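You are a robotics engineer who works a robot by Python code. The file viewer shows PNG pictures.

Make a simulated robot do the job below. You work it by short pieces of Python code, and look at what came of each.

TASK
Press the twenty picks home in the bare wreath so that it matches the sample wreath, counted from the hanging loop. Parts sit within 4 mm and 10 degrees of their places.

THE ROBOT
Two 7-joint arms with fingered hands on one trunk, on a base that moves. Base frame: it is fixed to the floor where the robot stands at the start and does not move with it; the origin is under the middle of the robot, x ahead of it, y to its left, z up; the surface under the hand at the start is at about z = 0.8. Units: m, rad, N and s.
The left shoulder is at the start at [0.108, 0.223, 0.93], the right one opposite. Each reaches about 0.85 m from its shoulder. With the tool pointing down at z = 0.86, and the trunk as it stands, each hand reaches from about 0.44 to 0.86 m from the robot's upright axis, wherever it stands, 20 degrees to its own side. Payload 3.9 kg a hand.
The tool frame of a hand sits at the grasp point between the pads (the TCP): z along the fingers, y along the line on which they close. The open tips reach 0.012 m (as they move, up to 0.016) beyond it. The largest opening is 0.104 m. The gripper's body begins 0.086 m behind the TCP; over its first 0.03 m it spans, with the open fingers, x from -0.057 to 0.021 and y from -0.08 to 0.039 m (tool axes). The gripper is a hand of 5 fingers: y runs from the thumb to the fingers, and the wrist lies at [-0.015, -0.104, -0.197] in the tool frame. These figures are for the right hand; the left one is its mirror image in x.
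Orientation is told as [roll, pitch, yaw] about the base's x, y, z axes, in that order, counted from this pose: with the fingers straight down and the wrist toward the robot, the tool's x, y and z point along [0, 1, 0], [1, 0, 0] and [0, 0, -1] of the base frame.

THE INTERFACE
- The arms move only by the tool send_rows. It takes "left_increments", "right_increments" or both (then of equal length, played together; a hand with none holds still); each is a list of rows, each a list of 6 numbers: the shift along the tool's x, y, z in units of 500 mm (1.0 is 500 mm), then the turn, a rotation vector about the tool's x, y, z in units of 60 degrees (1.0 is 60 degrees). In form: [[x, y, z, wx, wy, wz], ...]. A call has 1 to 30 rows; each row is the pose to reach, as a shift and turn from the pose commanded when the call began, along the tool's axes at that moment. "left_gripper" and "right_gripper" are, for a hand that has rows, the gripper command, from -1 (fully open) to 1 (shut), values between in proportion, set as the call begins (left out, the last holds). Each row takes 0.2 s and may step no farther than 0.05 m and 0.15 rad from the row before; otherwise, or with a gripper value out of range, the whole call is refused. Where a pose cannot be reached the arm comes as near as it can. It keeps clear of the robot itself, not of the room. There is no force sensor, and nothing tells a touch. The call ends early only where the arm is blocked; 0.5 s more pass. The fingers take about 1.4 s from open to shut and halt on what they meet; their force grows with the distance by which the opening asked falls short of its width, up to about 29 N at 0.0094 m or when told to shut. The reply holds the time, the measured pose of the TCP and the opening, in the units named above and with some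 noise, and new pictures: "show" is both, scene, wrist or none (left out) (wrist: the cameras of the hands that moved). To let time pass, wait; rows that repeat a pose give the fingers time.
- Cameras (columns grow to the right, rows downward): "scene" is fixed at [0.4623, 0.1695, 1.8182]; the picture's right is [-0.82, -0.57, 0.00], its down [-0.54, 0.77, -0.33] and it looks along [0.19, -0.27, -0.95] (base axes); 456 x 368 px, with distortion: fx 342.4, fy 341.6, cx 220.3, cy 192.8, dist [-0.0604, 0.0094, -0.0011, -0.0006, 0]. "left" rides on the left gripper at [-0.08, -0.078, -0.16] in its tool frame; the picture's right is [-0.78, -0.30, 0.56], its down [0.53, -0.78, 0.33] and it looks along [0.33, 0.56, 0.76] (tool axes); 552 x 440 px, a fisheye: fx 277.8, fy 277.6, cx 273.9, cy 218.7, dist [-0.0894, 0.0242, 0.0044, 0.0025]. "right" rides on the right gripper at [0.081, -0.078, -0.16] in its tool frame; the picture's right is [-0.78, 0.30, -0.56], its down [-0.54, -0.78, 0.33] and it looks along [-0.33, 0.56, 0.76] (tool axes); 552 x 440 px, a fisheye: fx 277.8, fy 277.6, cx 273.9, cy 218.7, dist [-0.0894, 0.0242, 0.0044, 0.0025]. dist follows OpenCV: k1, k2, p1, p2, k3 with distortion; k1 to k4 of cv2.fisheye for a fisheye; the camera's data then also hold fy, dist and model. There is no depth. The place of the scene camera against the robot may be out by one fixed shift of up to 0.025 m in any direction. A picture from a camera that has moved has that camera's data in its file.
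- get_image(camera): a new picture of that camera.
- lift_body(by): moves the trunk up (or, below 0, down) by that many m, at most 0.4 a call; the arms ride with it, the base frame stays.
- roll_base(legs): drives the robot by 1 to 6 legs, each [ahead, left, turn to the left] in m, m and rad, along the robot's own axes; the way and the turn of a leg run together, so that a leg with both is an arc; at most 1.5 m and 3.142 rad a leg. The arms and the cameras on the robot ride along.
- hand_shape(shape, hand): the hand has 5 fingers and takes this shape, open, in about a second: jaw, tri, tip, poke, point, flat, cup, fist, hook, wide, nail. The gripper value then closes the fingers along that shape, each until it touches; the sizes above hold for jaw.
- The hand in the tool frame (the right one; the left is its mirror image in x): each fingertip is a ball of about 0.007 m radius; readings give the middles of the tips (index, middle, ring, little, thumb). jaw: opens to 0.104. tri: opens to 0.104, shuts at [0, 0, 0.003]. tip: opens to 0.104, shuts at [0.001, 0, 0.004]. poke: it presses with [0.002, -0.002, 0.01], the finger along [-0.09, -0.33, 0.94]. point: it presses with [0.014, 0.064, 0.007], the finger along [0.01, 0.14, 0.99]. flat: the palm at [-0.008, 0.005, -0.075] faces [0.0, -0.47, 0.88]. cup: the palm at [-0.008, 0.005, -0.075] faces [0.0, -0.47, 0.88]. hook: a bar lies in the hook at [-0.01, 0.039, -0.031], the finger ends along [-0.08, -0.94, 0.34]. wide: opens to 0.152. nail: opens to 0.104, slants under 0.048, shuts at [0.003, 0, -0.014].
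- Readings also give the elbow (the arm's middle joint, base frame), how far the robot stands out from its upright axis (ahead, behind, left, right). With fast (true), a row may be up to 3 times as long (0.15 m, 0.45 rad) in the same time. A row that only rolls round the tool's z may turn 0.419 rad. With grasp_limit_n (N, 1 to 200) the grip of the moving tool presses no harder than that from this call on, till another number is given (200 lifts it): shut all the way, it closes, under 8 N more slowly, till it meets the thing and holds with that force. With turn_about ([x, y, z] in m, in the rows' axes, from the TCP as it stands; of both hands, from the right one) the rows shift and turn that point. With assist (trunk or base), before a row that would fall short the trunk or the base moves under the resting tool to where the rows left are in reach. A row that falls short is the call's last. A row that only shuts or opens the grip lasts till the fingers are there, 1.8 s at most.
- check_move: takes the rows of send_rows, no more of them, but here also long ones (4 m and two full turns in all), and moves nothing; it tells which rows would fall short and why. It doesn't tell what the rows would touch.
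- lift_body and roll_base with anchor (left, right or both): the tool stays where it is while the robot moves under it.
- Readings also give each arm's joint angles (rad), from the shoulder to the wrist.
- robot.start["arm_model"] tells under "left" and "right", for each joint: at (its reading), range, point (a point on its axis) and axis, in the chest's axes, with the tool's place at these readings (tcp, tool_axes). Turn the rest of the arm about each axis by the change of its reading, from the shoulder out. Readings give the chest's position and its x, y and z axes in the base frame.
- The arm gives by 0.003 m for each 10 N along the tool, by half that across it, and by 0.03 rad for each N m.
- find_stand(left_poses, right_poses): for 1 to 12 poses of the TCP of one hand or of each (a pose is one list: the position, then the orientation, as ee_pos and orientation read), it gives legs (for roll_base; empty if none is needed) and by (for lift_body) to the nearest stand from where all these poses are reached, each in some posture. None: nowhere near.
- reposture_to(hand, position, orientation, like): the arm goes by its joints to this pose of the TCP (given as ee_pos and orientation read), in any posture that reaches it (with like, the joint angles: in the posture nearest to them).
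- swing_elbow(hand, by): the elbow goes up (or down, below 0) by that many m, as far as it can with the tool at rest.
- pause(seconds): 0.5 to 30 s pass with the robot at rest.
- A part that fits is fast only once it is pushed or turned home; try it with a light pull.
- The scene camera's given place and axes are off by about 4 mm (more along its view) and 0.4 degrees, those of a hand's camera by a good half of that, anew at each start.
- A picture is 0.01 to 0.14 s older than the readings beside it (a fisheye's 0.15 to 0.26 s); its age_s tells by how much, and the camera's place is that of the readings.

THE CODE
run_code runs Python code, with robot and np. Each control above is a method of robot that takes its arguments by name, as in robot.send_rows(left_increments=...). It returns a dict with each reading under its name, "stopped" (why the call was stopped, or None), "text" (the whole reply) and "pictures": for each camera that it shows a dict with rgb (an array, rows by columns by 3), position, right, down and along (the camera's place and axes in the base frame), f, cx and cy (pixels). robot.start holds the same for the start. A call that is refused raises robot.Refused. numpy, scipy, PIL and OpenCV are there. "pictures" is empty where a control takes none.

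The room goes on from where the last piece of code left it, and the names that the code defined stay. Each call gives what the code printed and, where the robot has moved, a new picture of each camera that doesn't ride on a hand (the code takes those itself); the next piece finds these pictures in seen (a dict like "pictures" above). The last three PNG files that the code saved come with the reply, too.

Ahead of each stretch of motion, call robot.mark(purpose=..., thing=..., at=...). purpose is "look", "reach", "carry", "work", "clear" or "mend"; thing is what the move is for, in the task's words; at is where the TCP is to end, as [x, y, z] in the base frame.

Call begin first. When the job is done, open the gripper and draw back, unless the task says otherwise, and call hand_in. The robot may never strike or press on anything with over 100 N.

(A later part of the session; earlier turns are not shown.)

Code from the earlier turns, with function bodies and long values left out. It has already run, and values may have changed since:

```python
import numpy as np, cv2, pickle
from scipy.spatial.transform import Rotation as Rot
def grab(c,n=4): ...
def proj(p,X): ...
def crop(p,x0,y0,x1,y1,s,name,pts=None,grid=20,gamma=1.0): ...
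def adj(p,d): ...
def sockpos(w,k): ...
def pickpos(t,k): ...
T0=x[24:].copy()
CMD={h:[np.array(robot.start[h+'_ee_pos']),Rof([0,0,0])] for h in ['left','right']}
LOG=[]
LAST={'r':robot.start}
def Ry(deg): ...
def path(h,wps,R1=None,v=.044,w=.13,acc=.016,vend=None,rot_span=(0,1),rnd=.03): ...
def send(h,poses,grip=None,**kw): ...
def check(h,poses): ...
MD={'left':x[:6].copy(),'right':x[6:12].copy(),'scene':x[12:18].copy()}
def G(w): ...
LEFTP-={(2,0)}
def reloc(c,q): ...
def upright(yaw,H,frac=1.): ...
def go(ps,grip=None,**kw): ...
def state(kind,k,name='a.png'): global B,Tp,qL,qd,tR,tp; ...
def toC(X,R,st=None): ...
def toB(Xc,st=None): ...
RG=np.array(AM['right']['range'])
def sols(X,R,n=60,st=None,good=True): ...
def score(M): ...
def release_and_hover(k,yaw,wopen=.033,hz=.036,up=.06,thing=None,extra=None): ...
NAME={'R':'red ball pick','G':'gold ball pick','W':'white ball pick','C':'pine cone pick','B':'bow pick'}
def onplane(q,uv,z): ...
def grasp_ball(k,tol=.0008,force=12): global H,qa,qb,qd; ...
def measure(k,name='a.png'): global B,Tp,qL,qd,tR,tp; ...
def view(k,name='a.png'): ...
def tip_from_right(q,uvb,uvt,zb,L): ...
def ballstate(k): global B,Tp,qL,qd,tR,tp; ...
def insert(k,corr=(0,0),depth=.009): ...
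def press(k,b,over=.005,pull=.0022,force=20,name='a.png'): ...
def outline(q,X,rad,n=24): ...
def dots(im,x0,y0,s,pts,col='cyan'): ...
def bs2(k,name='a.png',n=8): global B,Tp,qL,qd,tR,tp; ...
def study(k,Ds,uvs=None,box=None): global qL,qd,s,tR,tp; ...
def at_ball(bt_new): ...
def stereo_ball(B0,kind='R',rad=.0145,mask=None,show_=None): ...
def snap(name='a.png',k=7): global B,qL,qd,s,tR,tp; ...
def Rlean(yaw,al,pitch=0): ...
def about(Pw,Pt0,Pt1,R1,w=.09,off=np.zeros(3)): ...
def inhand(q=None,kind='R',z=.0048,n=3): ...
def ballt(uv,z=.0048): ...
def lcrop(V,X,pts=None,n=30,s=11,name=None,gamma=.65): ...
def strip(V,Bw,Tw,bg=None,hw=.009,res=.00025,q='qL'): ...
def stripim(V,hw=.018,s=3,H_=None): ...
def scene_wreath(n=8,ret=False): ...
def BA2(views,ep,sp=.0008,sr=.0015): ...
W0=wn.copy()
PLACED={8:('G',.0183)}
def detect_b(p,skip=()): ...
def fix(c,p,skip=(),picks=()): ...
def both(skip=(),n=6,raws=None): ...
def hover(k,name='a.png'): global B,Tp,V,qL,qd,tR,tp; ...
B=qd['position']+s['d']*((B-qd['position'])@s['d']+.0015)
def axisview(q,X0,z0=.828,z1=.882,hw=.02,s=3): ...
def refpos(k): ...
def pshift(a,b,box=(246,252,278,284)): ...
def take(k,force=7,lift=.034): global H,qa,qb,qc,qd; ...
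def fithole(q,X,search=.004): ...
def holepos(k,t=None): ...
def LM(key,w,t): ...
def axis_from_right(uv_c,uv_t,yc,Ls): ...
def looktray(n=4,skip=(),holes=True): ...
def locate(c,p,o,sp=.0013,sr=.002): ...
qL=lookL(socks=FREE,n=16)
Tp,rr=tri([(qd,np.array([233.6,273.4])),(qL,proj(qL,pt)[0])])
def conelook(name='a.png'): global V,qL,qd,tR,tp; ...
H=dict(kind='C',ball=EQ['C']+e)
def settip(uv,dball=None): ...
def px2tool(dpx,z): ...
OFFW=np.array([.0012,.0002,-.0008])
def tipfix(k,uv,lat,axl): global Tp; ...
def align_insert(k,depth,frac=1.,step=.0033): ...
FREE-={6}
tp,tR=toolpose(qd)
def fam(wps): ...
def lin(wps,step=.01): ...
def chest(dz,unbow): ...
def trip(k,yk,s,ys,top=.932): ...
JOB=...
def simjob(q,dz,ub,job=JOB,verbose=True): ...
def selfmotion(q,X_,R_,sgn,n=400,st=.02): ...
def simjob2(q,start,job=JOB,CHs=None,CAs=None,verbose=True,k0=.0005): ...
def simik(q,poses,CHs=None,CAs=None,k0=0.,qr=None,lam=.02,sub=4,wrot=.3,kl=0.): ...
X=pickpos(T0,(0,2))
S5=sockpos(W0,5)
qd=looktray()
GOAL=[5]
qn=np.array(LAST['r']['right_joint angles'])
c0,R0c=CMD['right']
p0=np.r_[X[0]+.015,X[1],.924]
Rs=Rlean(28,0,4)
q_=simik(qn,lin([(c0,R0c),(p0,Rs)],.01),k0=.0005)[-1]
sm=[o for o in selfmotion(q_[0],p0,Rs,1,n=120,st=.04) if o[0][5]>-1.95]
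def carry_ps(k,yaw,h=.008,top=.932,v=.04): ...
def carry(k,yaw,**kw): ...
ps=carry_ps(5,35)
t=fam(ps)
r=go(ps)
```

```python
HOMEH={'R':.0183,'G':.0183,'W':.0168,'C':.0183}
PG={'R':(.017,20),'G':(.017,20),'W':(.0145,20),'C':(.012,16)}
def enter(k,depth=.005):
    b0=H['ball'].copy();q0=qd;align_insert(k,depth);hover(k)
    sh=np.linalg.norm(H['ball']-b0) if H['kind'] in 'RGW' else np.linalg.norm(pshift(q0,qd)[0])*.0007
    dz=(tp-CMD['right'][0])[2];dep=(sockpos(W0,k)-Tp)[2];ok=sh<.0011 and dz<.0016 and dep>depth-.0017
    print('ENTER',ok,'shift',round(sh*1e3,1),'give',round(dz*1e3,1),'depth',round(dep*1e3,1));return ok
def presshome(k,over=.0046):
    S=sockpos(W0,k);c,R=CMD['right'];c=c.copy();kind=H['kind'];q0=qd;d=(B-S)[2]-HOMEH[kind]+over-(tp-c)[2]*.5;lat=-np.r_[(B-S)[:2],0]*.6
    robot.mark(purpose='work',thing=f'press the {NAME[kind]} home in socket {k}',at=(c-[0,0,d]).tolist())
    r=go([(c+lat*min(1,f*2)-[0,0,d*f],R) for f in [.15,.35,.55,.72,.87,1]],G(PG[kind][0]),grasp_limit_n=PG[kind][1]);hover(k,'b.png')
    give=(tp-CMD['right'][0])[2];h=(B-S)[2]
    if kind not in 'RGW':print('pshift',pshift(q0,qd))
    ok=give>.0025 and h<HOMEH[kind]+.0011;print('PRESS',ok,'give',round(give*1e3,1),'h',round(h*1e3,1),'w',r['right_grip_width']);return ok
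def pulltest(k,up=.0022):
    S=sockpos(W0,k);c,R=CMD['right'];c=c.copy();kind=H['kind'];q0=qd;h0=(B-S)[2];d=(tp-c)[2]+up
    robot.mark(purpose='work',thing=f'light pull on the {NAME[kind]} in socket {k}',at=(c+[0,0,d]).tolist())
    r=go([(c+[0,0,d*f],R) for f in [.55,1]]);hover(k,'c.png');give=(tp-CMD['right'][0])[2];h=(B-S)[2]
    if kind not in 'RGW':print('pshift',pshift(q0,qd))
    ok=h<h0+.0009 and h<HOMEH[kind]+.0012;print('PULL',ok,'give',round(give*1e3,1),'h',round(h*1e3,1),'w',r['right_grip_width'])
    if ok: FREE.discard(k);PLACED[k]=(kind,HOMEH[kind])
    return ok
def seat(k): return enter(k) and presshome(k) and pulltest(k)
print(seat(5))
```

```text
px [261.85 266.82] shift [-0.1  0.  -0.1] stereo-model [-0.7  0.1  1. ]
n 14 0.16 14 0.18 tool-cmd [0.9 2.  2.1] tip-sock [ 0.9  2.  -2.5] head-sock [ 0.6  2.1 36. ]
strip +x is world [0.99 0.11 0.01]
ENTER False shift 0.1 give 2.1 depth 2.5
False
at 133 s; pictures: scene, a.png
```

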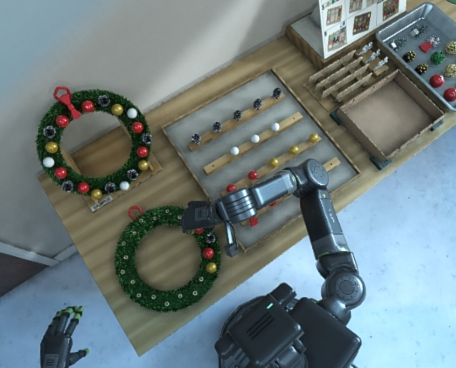

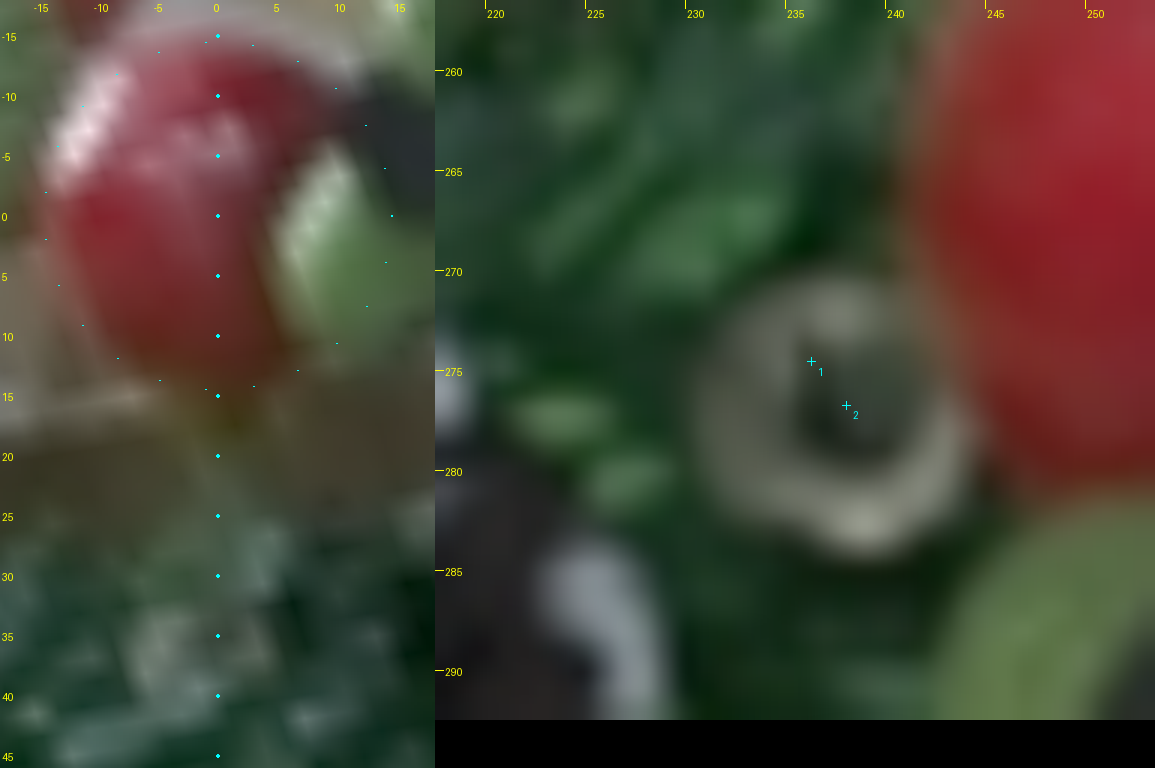

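```python
for l in LOG[-3:]:print(((l[3]-l[1])*1e3).round(1),np.degrees(Rot.from_matrix(l[4]@l[2].T).as_rotvec()).round(2),l[5])
print('right e',(qd['e']*1e3).round(1),'left e',(qL['e']*1e3).round(1))
hover(5);print((qd['e']*1e3).round(1))
p,q,o=scene_wreath()
print({k[1]:((v['X']-sockpos(W0,k[1]))[:2]*1e3).round(1).tolist() for k,v in o.items()})
im=crop(qd,215,235,300,305,10,'b.png',gamma=.7,grid=10)
u=proj(qL,sockpos(W0,5))[0].round().astype(int);crop(qL,u[0]-25,u[1]-35,u[0]+25,u[1]+15,16,'c.png',gamma=.7,grid=10,pts=proj(qL,[B,Tp,sockpos(W0,5)]))
```

```text
[ 0.3 -0.8  0.8] [ 0.31 -0.11 -0.25] 0.0236
[ 0.4 -0.4 -0.4] [-0.06  0.   -0.05] 0.0236
[2.5 1.9 3.4] [-0.08 -0.36  0.18] 0.0236
right e [-2.  -0.3 -0.4 -1.2 -0.8  1.1] left e [-0.5 -0.9 -0.8  2.5 -0.7  0. ]
px [261.86 266.84] shift [-0. -0. -0.] stereo-model [-0.7  0.1  1. ]
n 14 0.16 14 0.18 tool-cmd [1.  2.  2.1] tip-sock [ 0.9  2.  -2.5] head-sock [ 0.6  2.1 36. ]
strip +x is world [0.99 0.11 0.01]
[-2.  -0.3 -0.4 -1.1 -0.9  1.1]
{0: [-0.2, -0.7], 1: [0.8, 0.8], 2: [1.2, 0.2], 3: [-0.2, 0.6], 9: [0.2, 0.0], 10: [0.6, -0.3], 11: [0.7, -0.6], 12: [-0.2, -0.4], 13: [0.3, 0.0], 14: [0.2, -0.6], 15: [0.7, -0.1], 16: [-0.3, -0.4], 17: [-0.0, 0.0], 18: [0.6, 0.6], 19: [1.1, -0.4]}
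at 133 s; pictures: a.png, b.png, c.png
```

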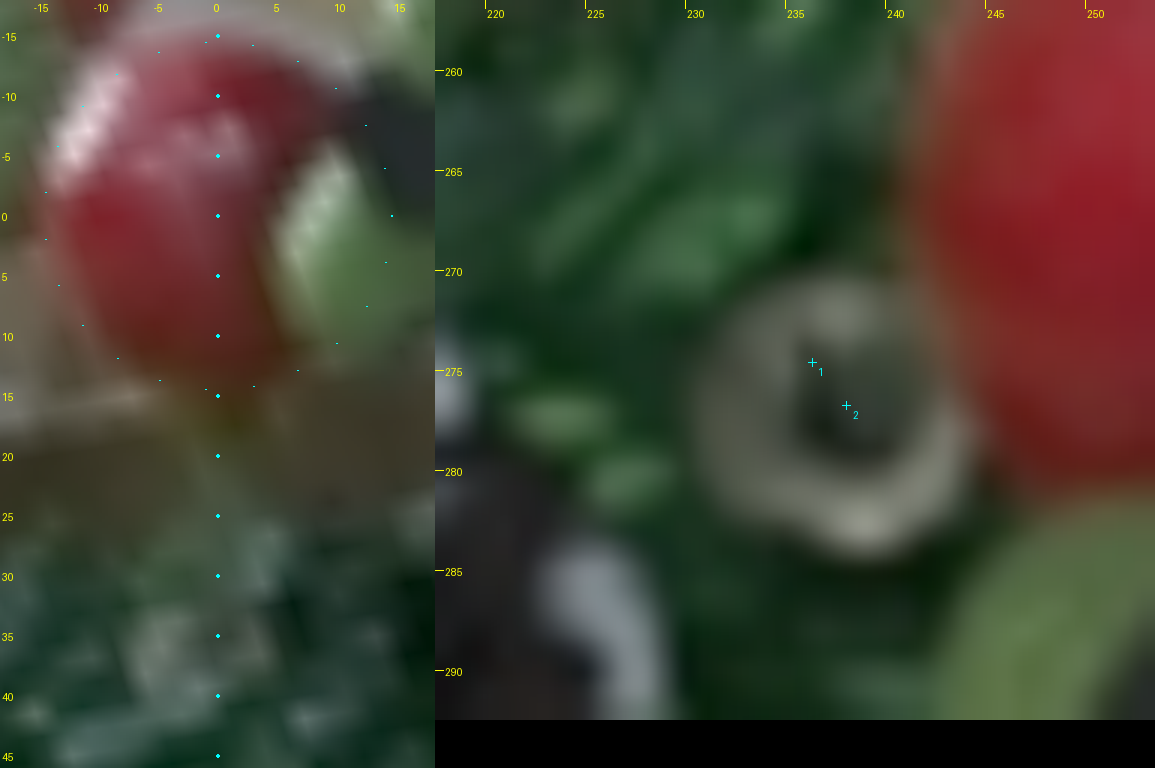

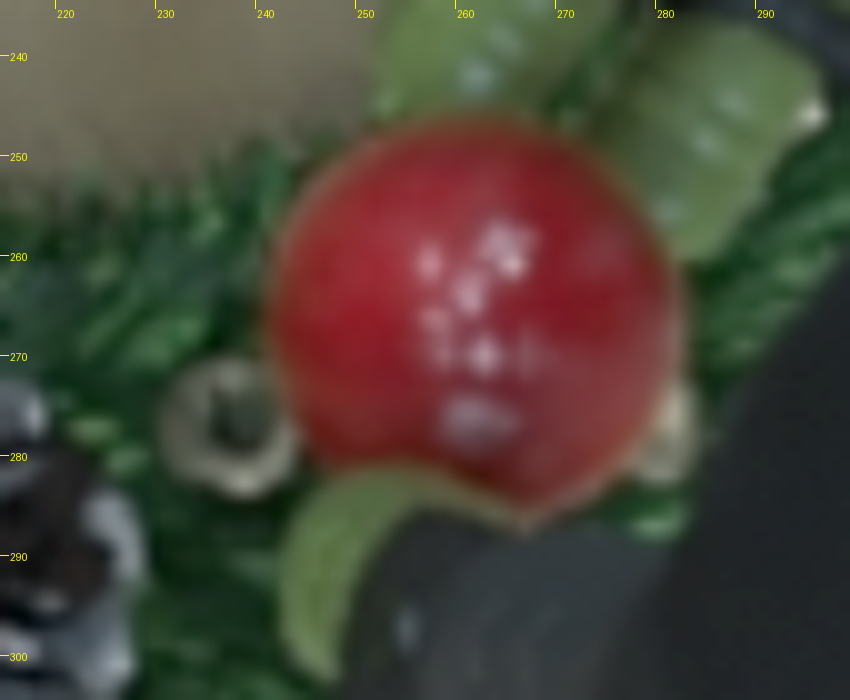

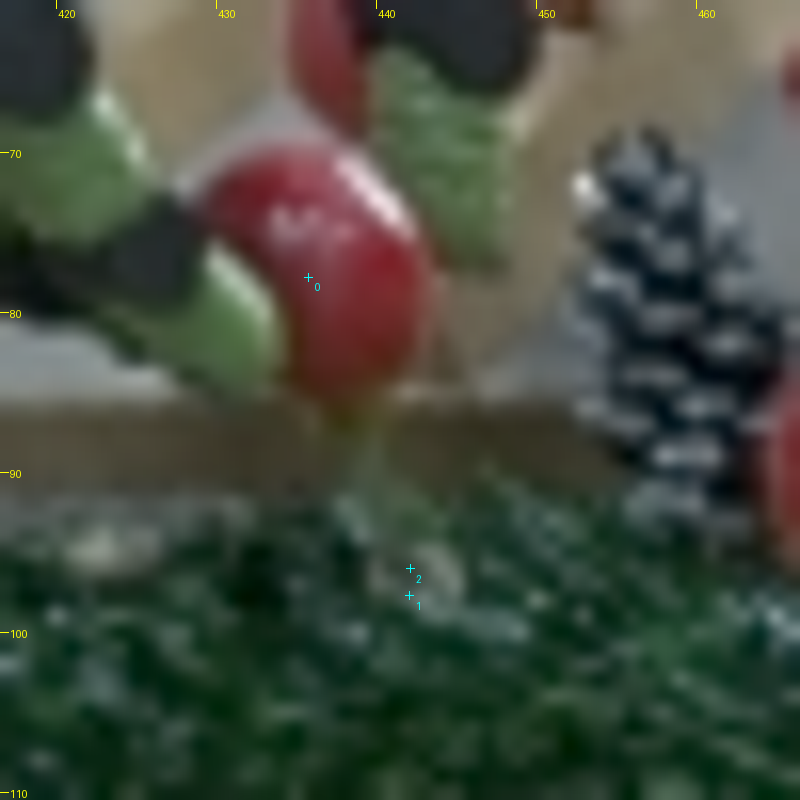

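```python
g=robot.get_image(camera='left');print([k for k in g if k!='pictures'])
for i in range(3):
    g=robot.get_image(camera='left')
    if 'right_ee_pos' in g:print(((np.array(g['right_ee_pos'])-CMD['right'][0])*1e3).round(1),g['right_joint angles'],g['chest position'])
print(LAST['r']['text'])
crop(qL,330,0,530,130,6,'b.png',gamma=.7,grid=20)
```

```text
['stopped', 'text', 'taken']
time_s: 132.5
left_ee_pos: [0.7306, 0.4041, 0.8849]
left_orientation: [-0.174, -0.434, -0.84]
left_grip_width: 0.1037
left_shape: jaw
left_fingertips: [[-0.0066, 0.0582, 0.0025], [0.011, 0.0599, 0.0043], [0.0273, 0.0602, 0.0001], [0.0427, 0.0576, -0.018], [0.0002, -0.0589, 0.002]]
left_joint angles: [1.239, 1.337, -0.459, 1.826, 2.025, -1.044, -0.328]
left_elbow: [0.3991, 0.6809, 0.8832]
right_ee_pos: [0.6471, 0.003, 0.8708]
right_orientation: [-0.038, -0.001, 0.614]
right_grip_width: 0.0236
right_shape: tri
right_fingertips: [[0.0092, 0.0204, 0.0033], [-0.0087, 0.0192, 0.0038], [-0.0253, -0.0051, -0.0646], [-0.037, -0.0057, -0.0713], [0.0, -0.0196, 0.0029]]
right_joint angles: [1.766, 0.696, -0.853, 2.059, 1.365, -1.63, 0.494]
right_elbow: [0.4655, -0.2977, 0.8959]
right joints allow a turn about the tool's z of: [2.967, -3.142]
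trunk travel left (down, up): [-0.072, 0.319]
robot x, y, heading: [0.1517, 0.1708, -0.122]
stands out: [0.624, 0.452, 0.612, 0.496]
chest position: [0.2247, 0.1614, 0.9384]
chest axes: [[0.928, -0.1141, -0.3547], [0.1208, 0.9927, -0.0032], [0.3525, -0.0399, 0.935]]
at 133 s; pictures: b.png
```

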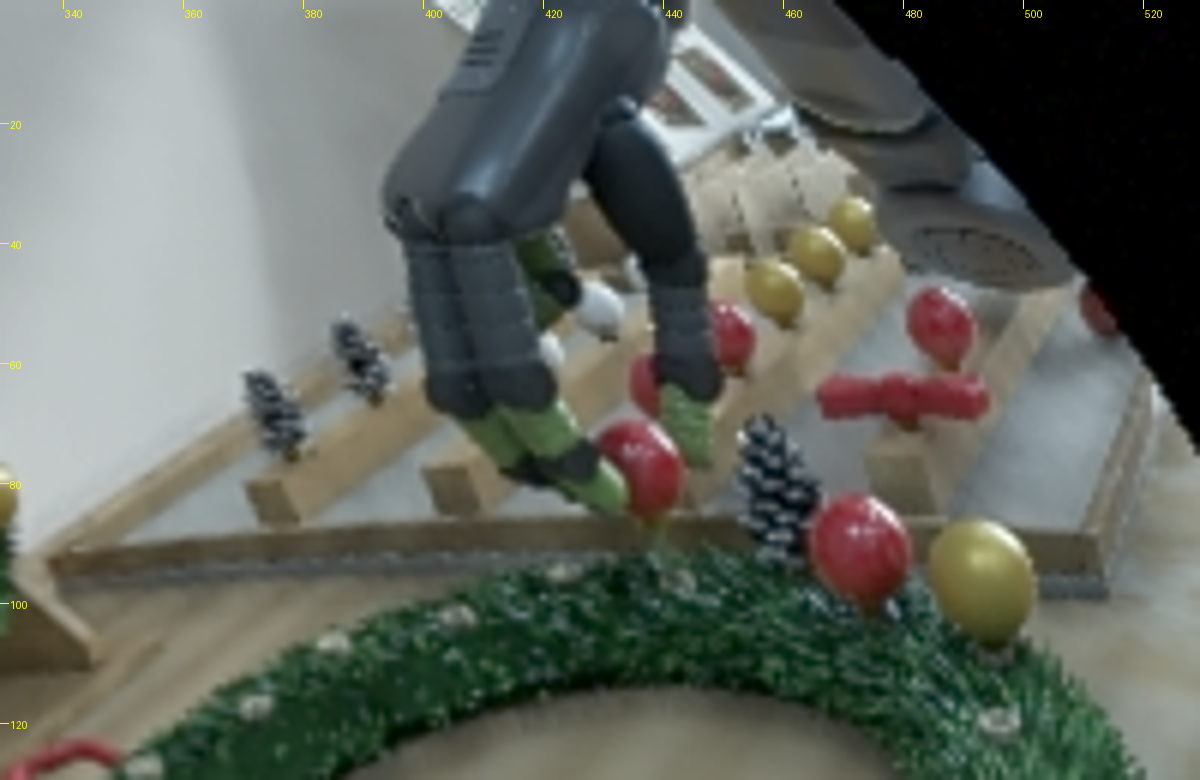

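```python
qn=np.array(LAST['r']['right_joint angles']);c0,R0c=CMD['right'];pu=c0+[0,0,.013]
q_=simik(qn,[(pu,R0c)]*3)[-1];sm=selfmotion(q_[0],pu,R0c,1,n=80,st=.04)
def simjob2(q,start,job=JOB,verbose=True,k0=.0005):
    last=start;res=[]
    for j in job:
        w=trip(*j);w=[last,(np.r_[w[0][0][:2],last[0][2]],w[0][1])]+w;last=w[-1]
        o=simik(q,lin(w,.02),k0=k0,sub=3,kl=.03);q=o[-1][0];Q=np.array([a[0] for a in o]);err=max(a[1] for a in o);m=np.minimum(Q-RG[:,0],RG[:,1]-Q).min(0);E=np.array([a[2] for a in o]);i=E[:,2].argmin()
        if verbose:print(j,'err',round(err,3),'m',m.min().round(2),'j',m.argmin()+1,'q',q[:3].round(2),'lowest elbow',E[i].round(3))
for o in sm[::6]:print(o[0].round(2),o[2].round(3))
o=min(sm,key=lambda o:abs(o[2][2]-1.03));print(o[0].round(2));simjob2(simik(o[0],lin([(pu,R0c),(np.r_[pu[:2],.93],R0c)]))[-1][0],(np.r_[pu[:2],.93],R0c),JOB[1:])
```

```text
[ 1.79  0.7  -0.88  2.03  1.39 -1.62  0.49] [ 0.463 -0.294  0.908]
[ 1.91  0.76 -1.03  2.03  1.45 -1.51  0.5 ] [ 0.45  -0.307  0.936]
[ 2.03  0.81 -1.19  2.03  1.51 -1.4   0.51] [ 0.438 -0.315  0.963]
[ 2.17  0.84 -1.35  2.03  1.56 -1.3   0.52] [ 0.426 -0.32   0.99 ]
[ 2.3   0.85 -1.52  2.03  1.62 -1.2   0.51] [ 0.415 -0.321  1.016]
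[ 2.44  0.85 -1.68  2.03  1.67 -1.11  0.51] [ 0.403 -0.319  1.041]
[ 2.57  0.83 -1.84  2.03  1.73 -1.01  0.49] [ 0.392 -0.314  1.067]
[ 2.7   0.8  -2.    2.03  1.8  -0.91  0.47] [ 0.38  -0.306  1.092]
[ 2.82  0.75 -2.15  2.03  1.88 -0.81  0.43] [ 0.369 -0.293  1.118]
[ 2.92  0.69 -2.29  2.03  1.98 -0.71  0.38] [ 0.358 -0.278  1.143]
[ 2.37  0.85 -1.6   2.03  1.64 -1.15  0.51]
((2, 3), -3, 4, 30) err 0.0 m 0.52 j 1 q [ 2.31  0.79 -1.43] lowest elbow [ 0.255 -0.39   0.953]
((1, 4), -5, 3, 65) err 0.0 m 0.38 j 6 q [ 2.13  0.61 -1.25] lowest elbow [ 0.154 -0.383  0.919]
((3, 4), -15, 2, 45) err 0.0 m 0.52 j 4 q [ 2.07  0.52 -1.15] lowest elbow [ 0.49  -0.265  0.938]
((0, 0), 68, 0, 74) err 0.0 m 0.39 j 6 q [ 2.1   0.14 -1.08] lowest elbow [ 0.303 -0.384  0.919]
((0, 1), 0, 1, -10) err 0.0 m 0.1 j 4 q [ 2.17  0.31 -1.28] lowest elbow [ 0.203 -0.391  0.94 ]
((3, 3), 0, 9, 40) err 0.0 m 0.24 j 4 q [ 2.16  0.51 -1.07] lowest elbow [ 0.373 -0.359  0.943]
((2, 2), 0, 10, 30) err 0.0 m 0.26 j 4 q [ 2.22  0.34 -1.11] lowest elbow [ 0.295 -0.386  0.928]
((3, 2), 0, 11, 30) err 0.0 m 0.35 j 6 q [ 2.19  0.24 -1.13] lowest elbow [ 0.388 -0.352  0.935]
((1, 3), 0, 12, 30) err 0.0 m 0.29 j 6 q [ 2.2   0.12 -1.17] lowest elbow [ 0.196 -0.39   0.941]
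((1, 1), 0, 13, 20) err 0.0 m 0.28 j 6 q [ 2.22  0.07 -1.23] lowest elbow [ 0.27  -0.39   0.933]
((3, 1), 0, 14, 20) err 0.0 m 0.37 j 6 q [ 2.19 -0.02 -1.22] lowest elbow [ 0.413 -0.336  0.94 ]
((1, 0), 0, 15, 20) err 0.0 m 0.29 j 6 q [ 2.18  0.01 -1.24] lowest elbow [ 0.344 -0.371  0.935]
((2, 1), 0, 16, 20) err 0.0 m 0.37 j 2 q [ 2.15 -0.03 -1.21] lowest elbow [ 0.338 -0.374  0.929]
((1, 2), 0, 17, 30) err 0.0 m 0.32 j 6 q [ 2.1   0.06 -1.15] lowest elbow [ 0.207 -0.391  0.937]
((3, 0), 0, 18, 20) err 0.0 m 0.45 j 2 q [ 2.09  0.05 -1.12] lowest elbow [ 0.453 -0.305  0.932]
((0, 2), 0, 19, -10) err 0.0 m 0.13 j 6 q [ 2.16  0.08 -1.25] lowest elbow [ 0.273 -0.389  0.94 ]
at 133 s; pictures: none, as the robot has not moved
```

```python
robot.mark(purpose='mend',thing='raise the elbow off the tray',at=pu.tolist())
r=go([(c0+[0,0,z],R0c) for z in (.005,.01,.013)]);print(((np.array(r['right_ee_pos'])-pu)*1e3).round(1),r['right_elbow'],r['chest position'])
r=robot.swing_elbow(hand='right',by=.145);LAST['r']=r
print(r['stopped'],r['right_joint angles'],r['right_elbow'],((np.array(r['right_ee_pos'])-pu)*1e3).round(1),r['chest position'],r['right_grip_width'])
hover(5)
p=grab('scene',6);crop(p,200,120,380,260,6,'b.png',grid=0,pts=proj(adj(p,MD['scene']),[pickpos(T0,k) for k in sorted(LEFTP)]+[np.array([.4207,-.3034,.824])]+[holepos((0,j)) for j in (2,3,4)]))
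```

```text
[ 0.4 -0.5  0. ] [0.467, -0.2922, 0.9031] [0.2238, 0.1588, 0.9376]
None [2.517, 0.838, -1.749, 2.037, 1.707, -1.072, 0.508] [0.3961, -0.3203, 1.0536] [ 0.6 -0.6 -0.5] [0.2236, 0.1588, 0.9378] 0.0236
px [261.49 266.66] shift [0.3 0.  0.1] stereo-model [-5.2  1.1  7.5]
n 14 0.2 13 0.1 tool-cmd [-0.2  0.1 -1.6] tip-sock [-0.7  0.3  6.7] head-sock [-0.7  0.4 45.2]
strip +x is world [ 0.99  0.11 -0.  ]
at 136 s; pictures: scene, a.png, b.png
```

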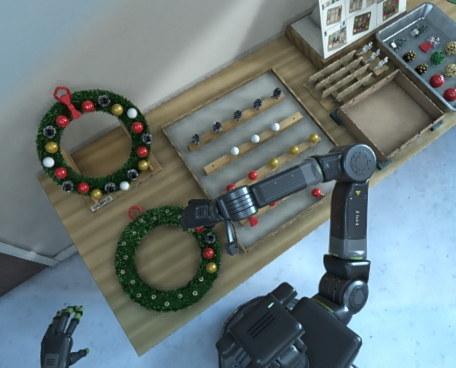

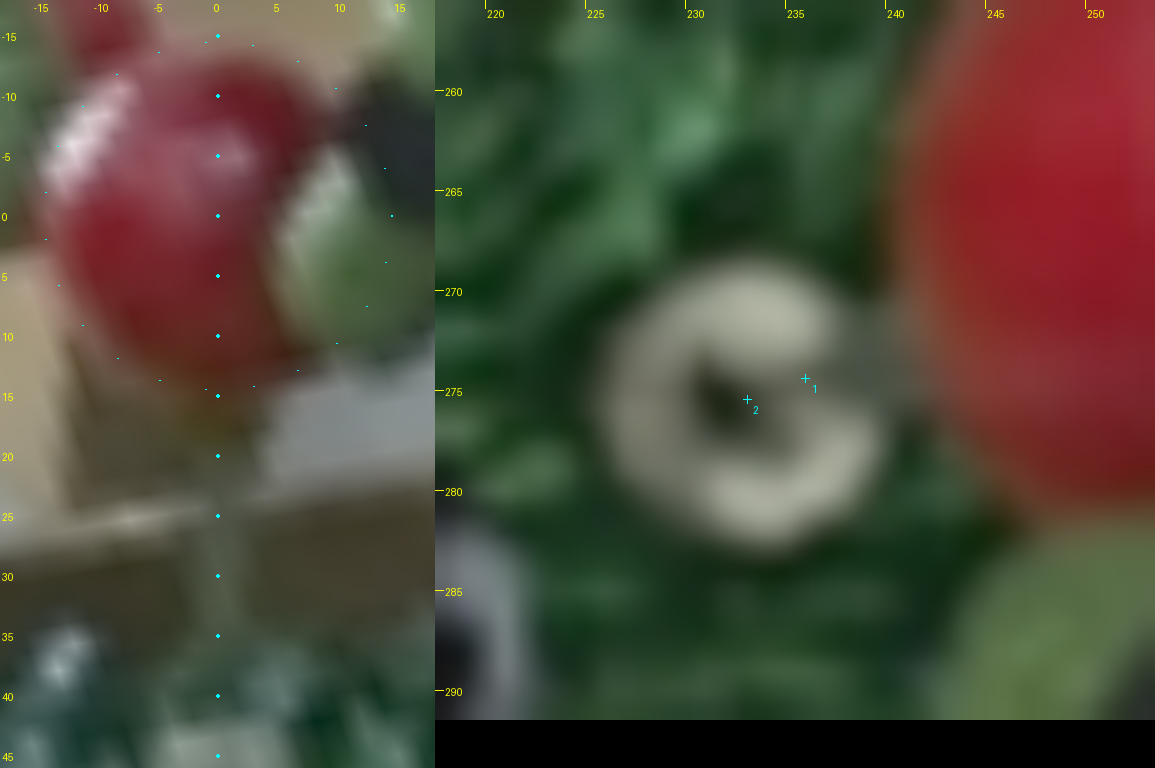

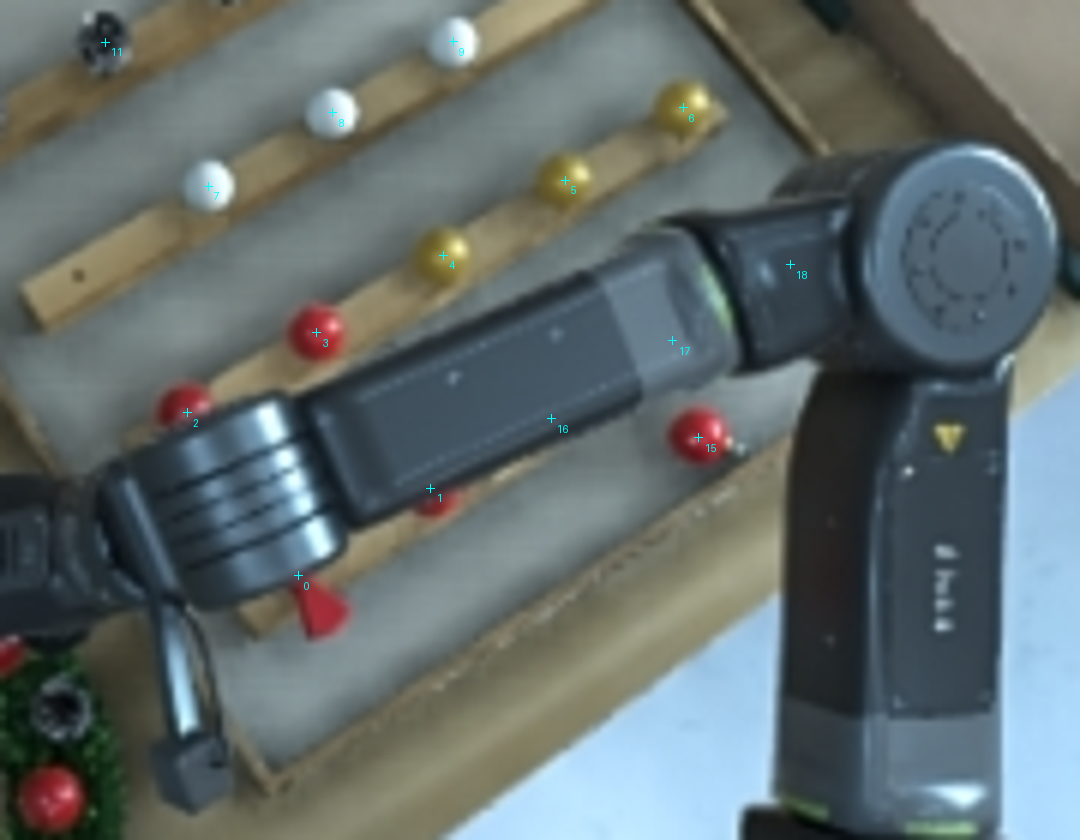

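```python
def elbow_ok(ps):
    o=simik(LAST['r']['right_joint angles'],ps,k0=.0005,sub=4,kl=.03);E=np.array([a[2] for a in o]);m=E[:,0]>.30
    return (E[m,2].min() if m.any() else 9.)
def go(ps,grip=None,**kw):
    t=check('right',ps)
    if not t.startswith('every row'): raise RuntimeError(t)
    z=elbow_ok(ps)
    if z<.925: raise RuntimeError(f'elbow would sink to {z:.3f}')
    r=send('right',ps,grip,**kw)
    if 'out of reach' in r['text'] or r['stopped']: raise RuntimeError(r['text'])
    return r
print(seat(5))
```

```text
px [261.55 266.46] shift [ 0.   0.1 -0.1] stereo-model [-1.1  0.2  1.6]
n 14 0.13 13 0.09 tool-cmd [0.1 0.5 0.1] tip-sock [ 0.4  0.6 -3.2] head-sock [ 0.4  0.6 35.3]
strip +x is world [ 0.99  0.11 -0.  ]
ENTER False shift 0.2 give 0.1 depth 3.2
False
at 137 s; pictures: scene, a.png
```

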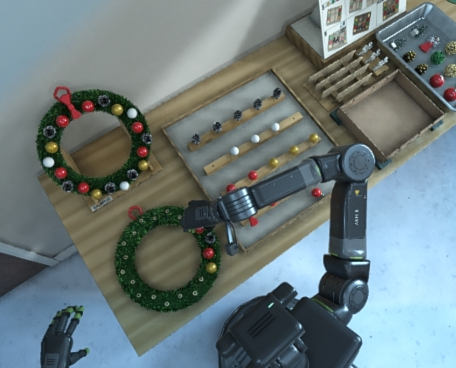

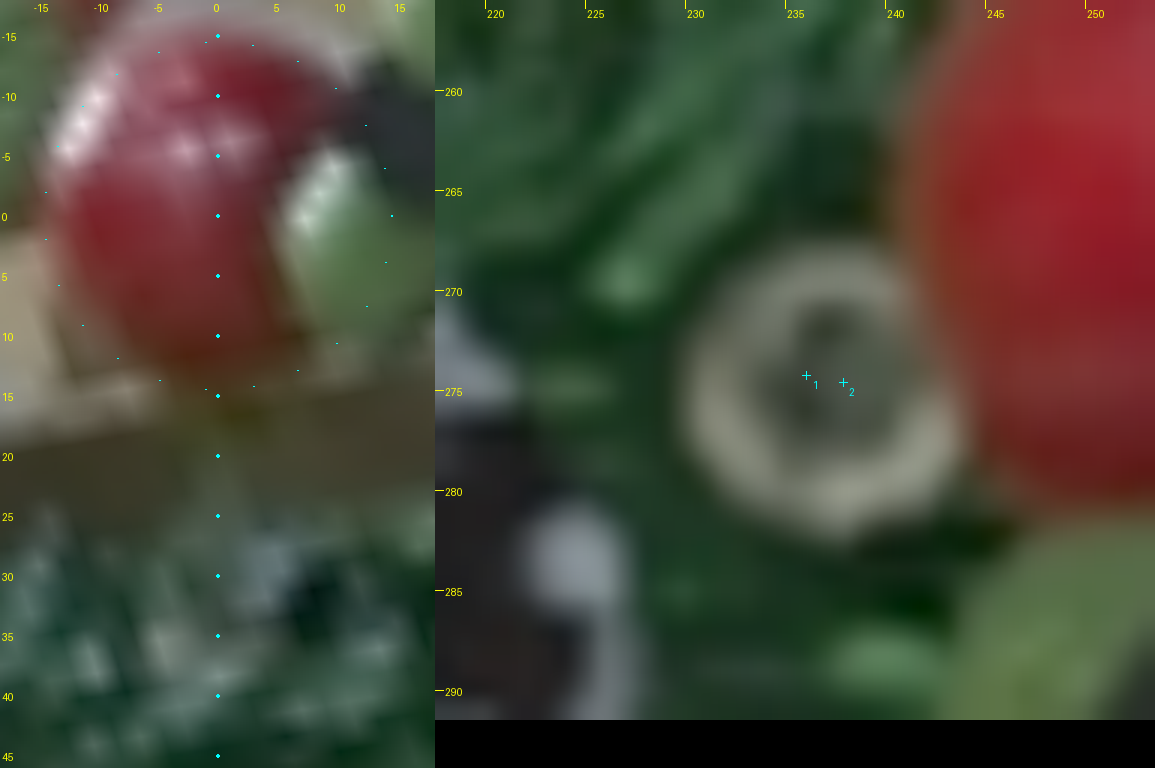

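```python
def enter(k,depth=.0055):
    b0=H['ball'].copy();q0=qd;align_insert(k,depth);hover(k)
    sh=np.linalg.norm(H['ball']-b0) if H['kind'] in 'RGW' else np.linalg.norm(pshift(q0,qd)[0])*.0007
    dz=(tp-CMD['right'][0])[2];dep=(sockpos(W0,k)-Tp)[2];ok=sh<.0011 and dz<.0016 and dep>.003
    print('ENTER',ok,'shift',round(sh*1e3,1),'give',round(dz*1e3,1),'depth',round(dep*1e3,1));return ok
print(presshome(5) and pulltest(5))
```

```text
px [262.08 266.  ] shift [-0.1  0.4 -0.3] stereo-model [-1.6  0.3  2.3]
n 14 0.13 13 0.14 tool-cmd [0.5 0.2 3.6] tip-sock [  1.2   0.1 -20.9] head-sock [ 1.   0.1 17.6]
strip +x is world [0.99 0.11 0.  ]
PRESS True give 3.6 h 17.6 w 0.0225
px [261.91 266.13] shift [ 0.1 -0.1  0.1] stereo-model [-1.4  0.3  2. ]
n 14 0.13 13 0.15 tool-cmd [ 0.5 -0.1 -1.8] tip-sock [  0.8  -0.2 -20.6] head-sock [ 0.8 -0.2 17.9]
strip +x is world [ 0.99  0.11 -0.  ]
PULL True give -1.8 h 17.9 w 0.0221
True
at 140 s; pictures: scene, b.png, c.png
```

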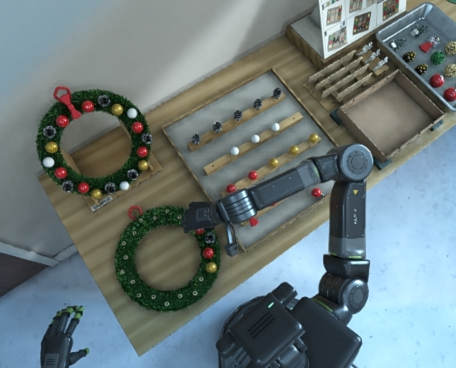

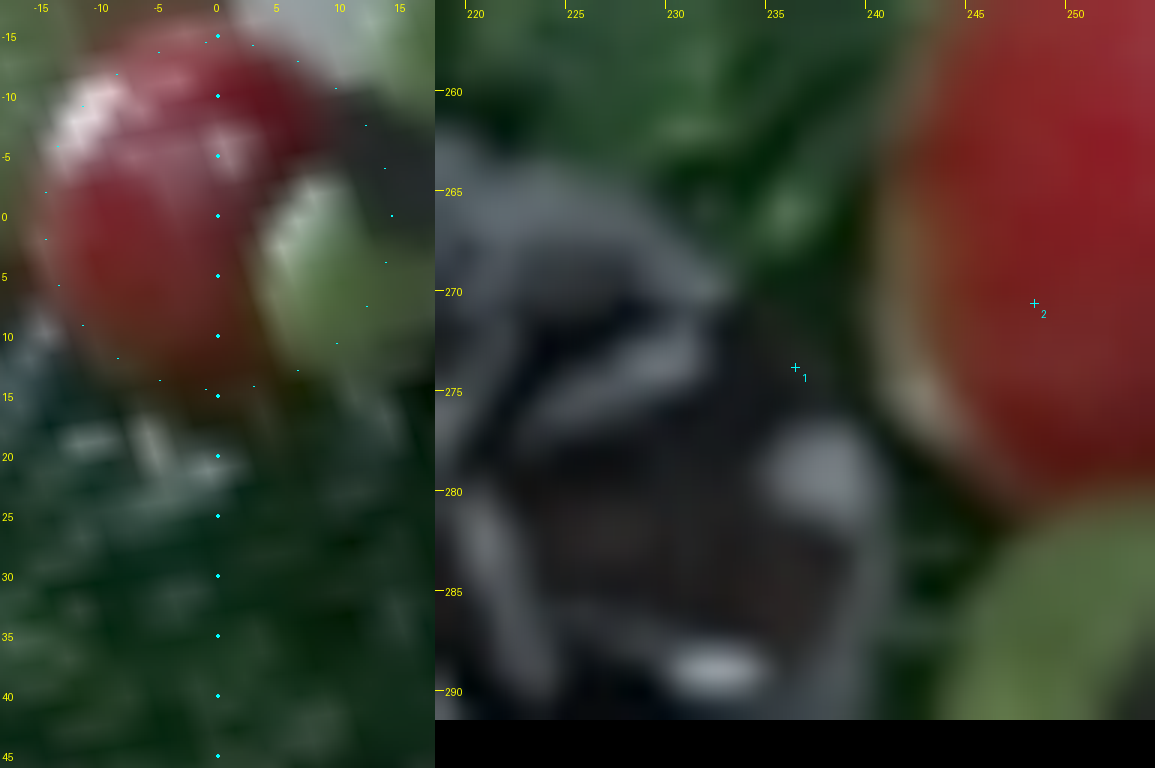

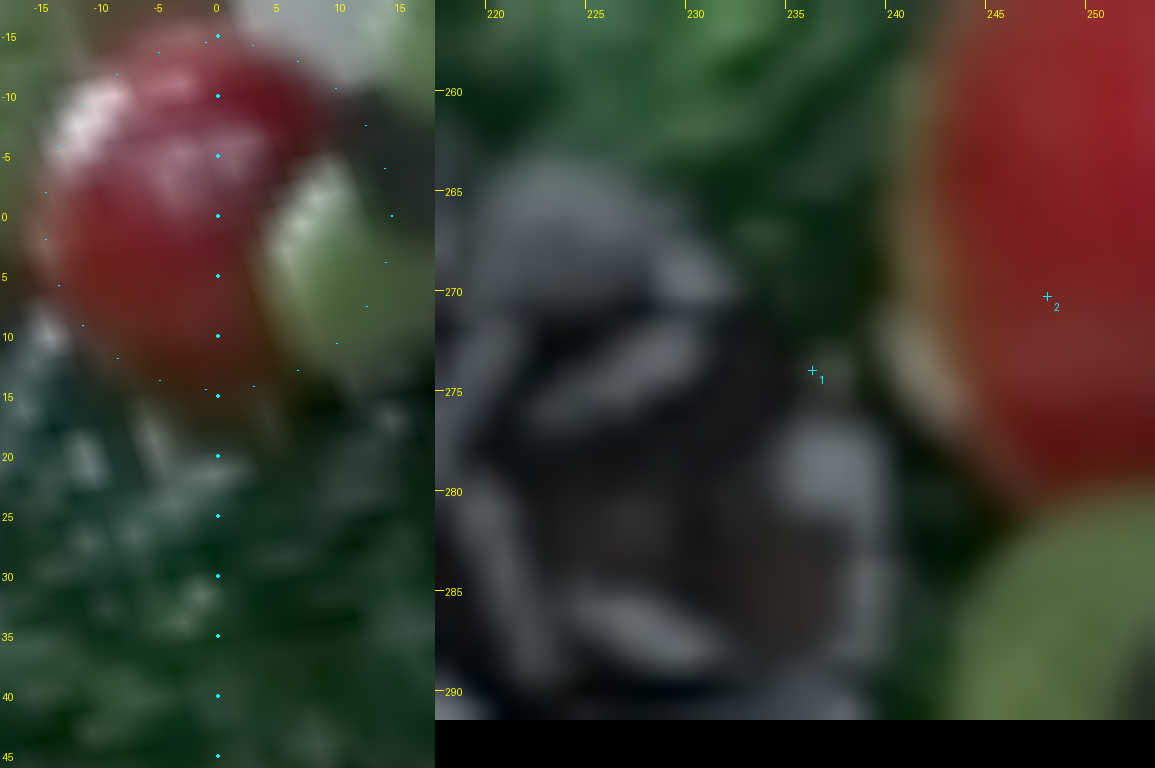

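```python
def fetch(k,sock,yaw,force=6,hz=.036,wopen=.033):
    global qd,GOAL
    release_and_hover(k,yaw,wopen=wopen,hz=hz);qd=looktray();GOAL=[sock];take(k,force);print(LAST['r']['right_joint angles'],LAST['r']['right_elbow'])
fetch((2,1),4,20)
```

```text
open px [258.8 268.3] n 3 err [-0.   0.1  1.6] tool-cmd [ 0.3 -0.7  0.1]
closed 0.0198 [ 16.4  17.1 -18.1]
lifted 0.0203 [ 16.4  17.9 -18.1]
closed px [260.1 268.5] lifted px [260.1 269. ]
tip px if straight [237. 277.] [-0.0534 -0.5649  7.0861]
[2.428, 1.157, -1.73, 1.536, 1.813, -1.23, -0.084] [0.3271, -0.3707, 0.9985]
at 148 s; pictures: scene, a.png
```

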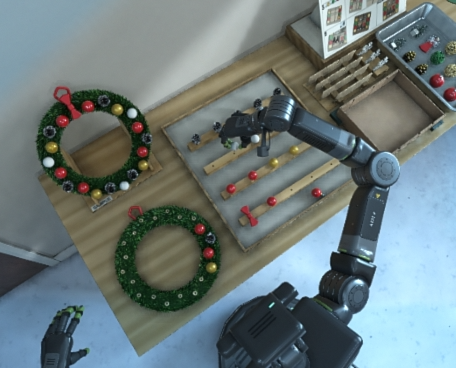

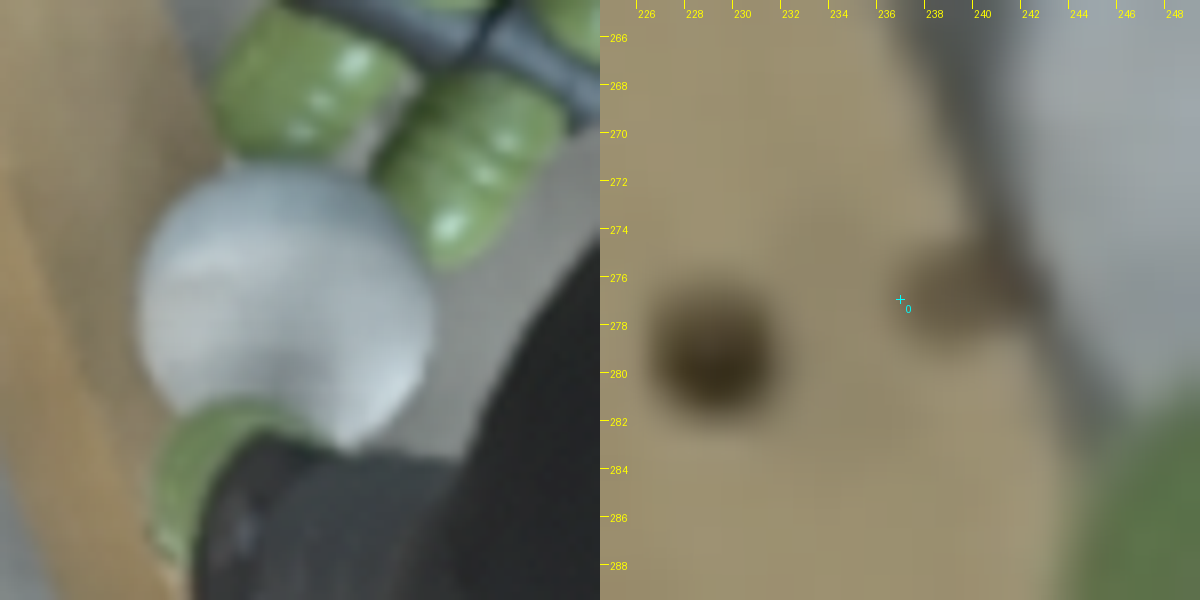

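```python
H['ball']=ballt([260.1,269.],.006);settip([238.9,277.1]);r=carry(4,30);print(r['right_joint angles'],r['right_elbow']);hover(4)
```

```text
tip-head [-1.1  0.2 37. ]
[2.492, 0.826, -1.77, 1.89, 1.751, -1.063, 0.463] [0.4004, -0.3177, 1.0444]
px [260.14 268.6 ] shift [ 0.1  0.3 -0.1] stereo-model [-0.6  0.1  1. ]
n 16 0.12 14 0.12 tool-cmd [-0.5  0.8 -0.8] tip-sock [-1.6  0.8  8.1] head-sock [-1.5  0.8 45.1]
strip +x is world [ 0.98  0.18 -0.  ]
at 151 s; pictures: scene, a.png
```

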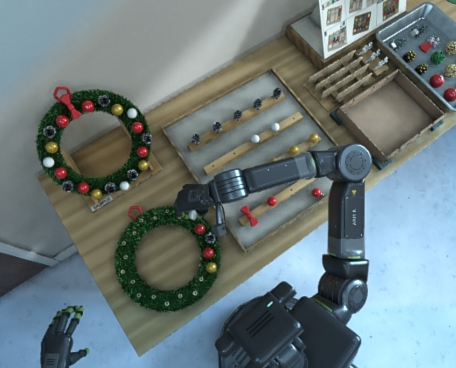

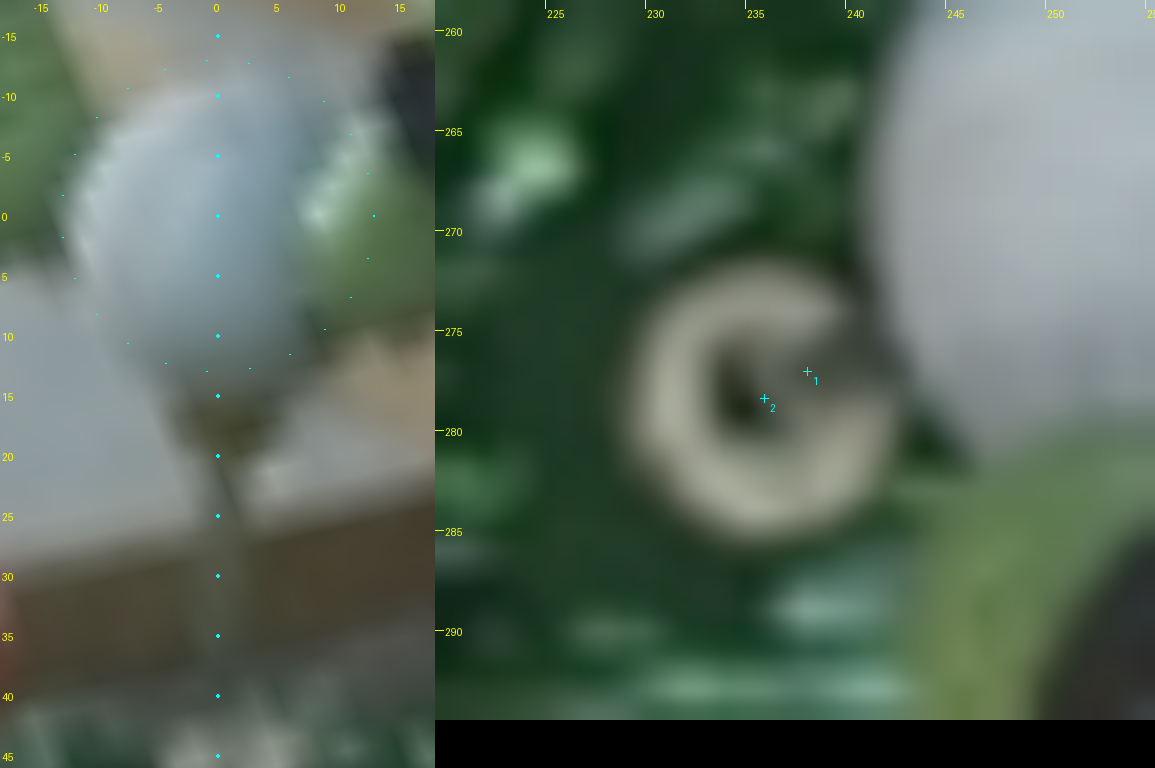

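```python
def raysh(k,lat_b,lat_t=None):
    """slide head and tip along the hand camera's rays till they match their offsets (mm) in the side strip"""
    global B,Tp
    lat_t=lat_b if lat_t is None else lat_t;Bw=tp+tR@H['ball'];Tw=tp+tR@H['tip'];ax=(Tw-Bw)/np.linalg.norm(Tw-Bw);l=np.cross((Bw+Tw)/2-qL['position'],ax);l/=np.linalg.norm(l)
    for key,Xw,la in (('ball',Bw,lat_b),('tip',Tw,lat_t)):
        d=Xw-qd['position'];d/=np.linalg.norm(d);H[key]=H[key]+tR.T@d*(la/1e3/(d@l))
    B=tp+tR@H['ball'];Tp=tp+tR@H['tip'];print('ray.lat',round(d@l,2),'ball',(H['ball']*1e3).round(1),'tip-sock',((Tp-sockpos(W0,k))*1e3).round(1))
OFFW=np.array([0,.0004,-.0006]);raysh(4,.5);print(seat(4))
```

```text
ray.lat 0.42 ball [ 0.2 -0.4  6.8] tip-sock [-1.   0.7  7.1]
px [260.11 268.5 ] shift [ 0.   0.1 -0. ] stereo-model [-0.8  0.2  1.4]
n 16 0.12 14 0.11 tool-cmd [-0.3  0.  -0.1] tip-sock [ 0.2 -0.6 -4.8] head-sock [ 0.2 -0.7 32.4]
strip +x is world [ 0.98  0.18 -0.  ]
ENTER True shift 0.1 give -0.1 depth 4.8
px [260.57 268.68] shift [-0.3 -0.  -0.1] stereo-model [-1.9  0.4  3.1]
n 16 0.13 14 0.13 tool-cmd [0.1 0.4 4. ] tip-sock [  0.7  -0.1 -20.8] head-sock [ 0.6 -0.2 16.4]
strip +x is world [0.98 0.18 0.  ]
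PRESS True give 4.0 h 16.4 w 0.0198
px [260.28 268.31] shift [0.3 0.2 0.1] stereo-model [-1.2  0.3  2. ]
n 16 0.14 14 0.12 tool-cmd [-0.6  0.3 -1.2] tip-sock [ -0.1   0.1 -19.9] head-sock [-0.   0.  17.3]
strip +x is world [ 0.98  0.18 -0.  ]
PULL False give -1.2 h 17.3 w 0.019
False
at 155 s; pictures: scene, a.png, b.png, c.png
```

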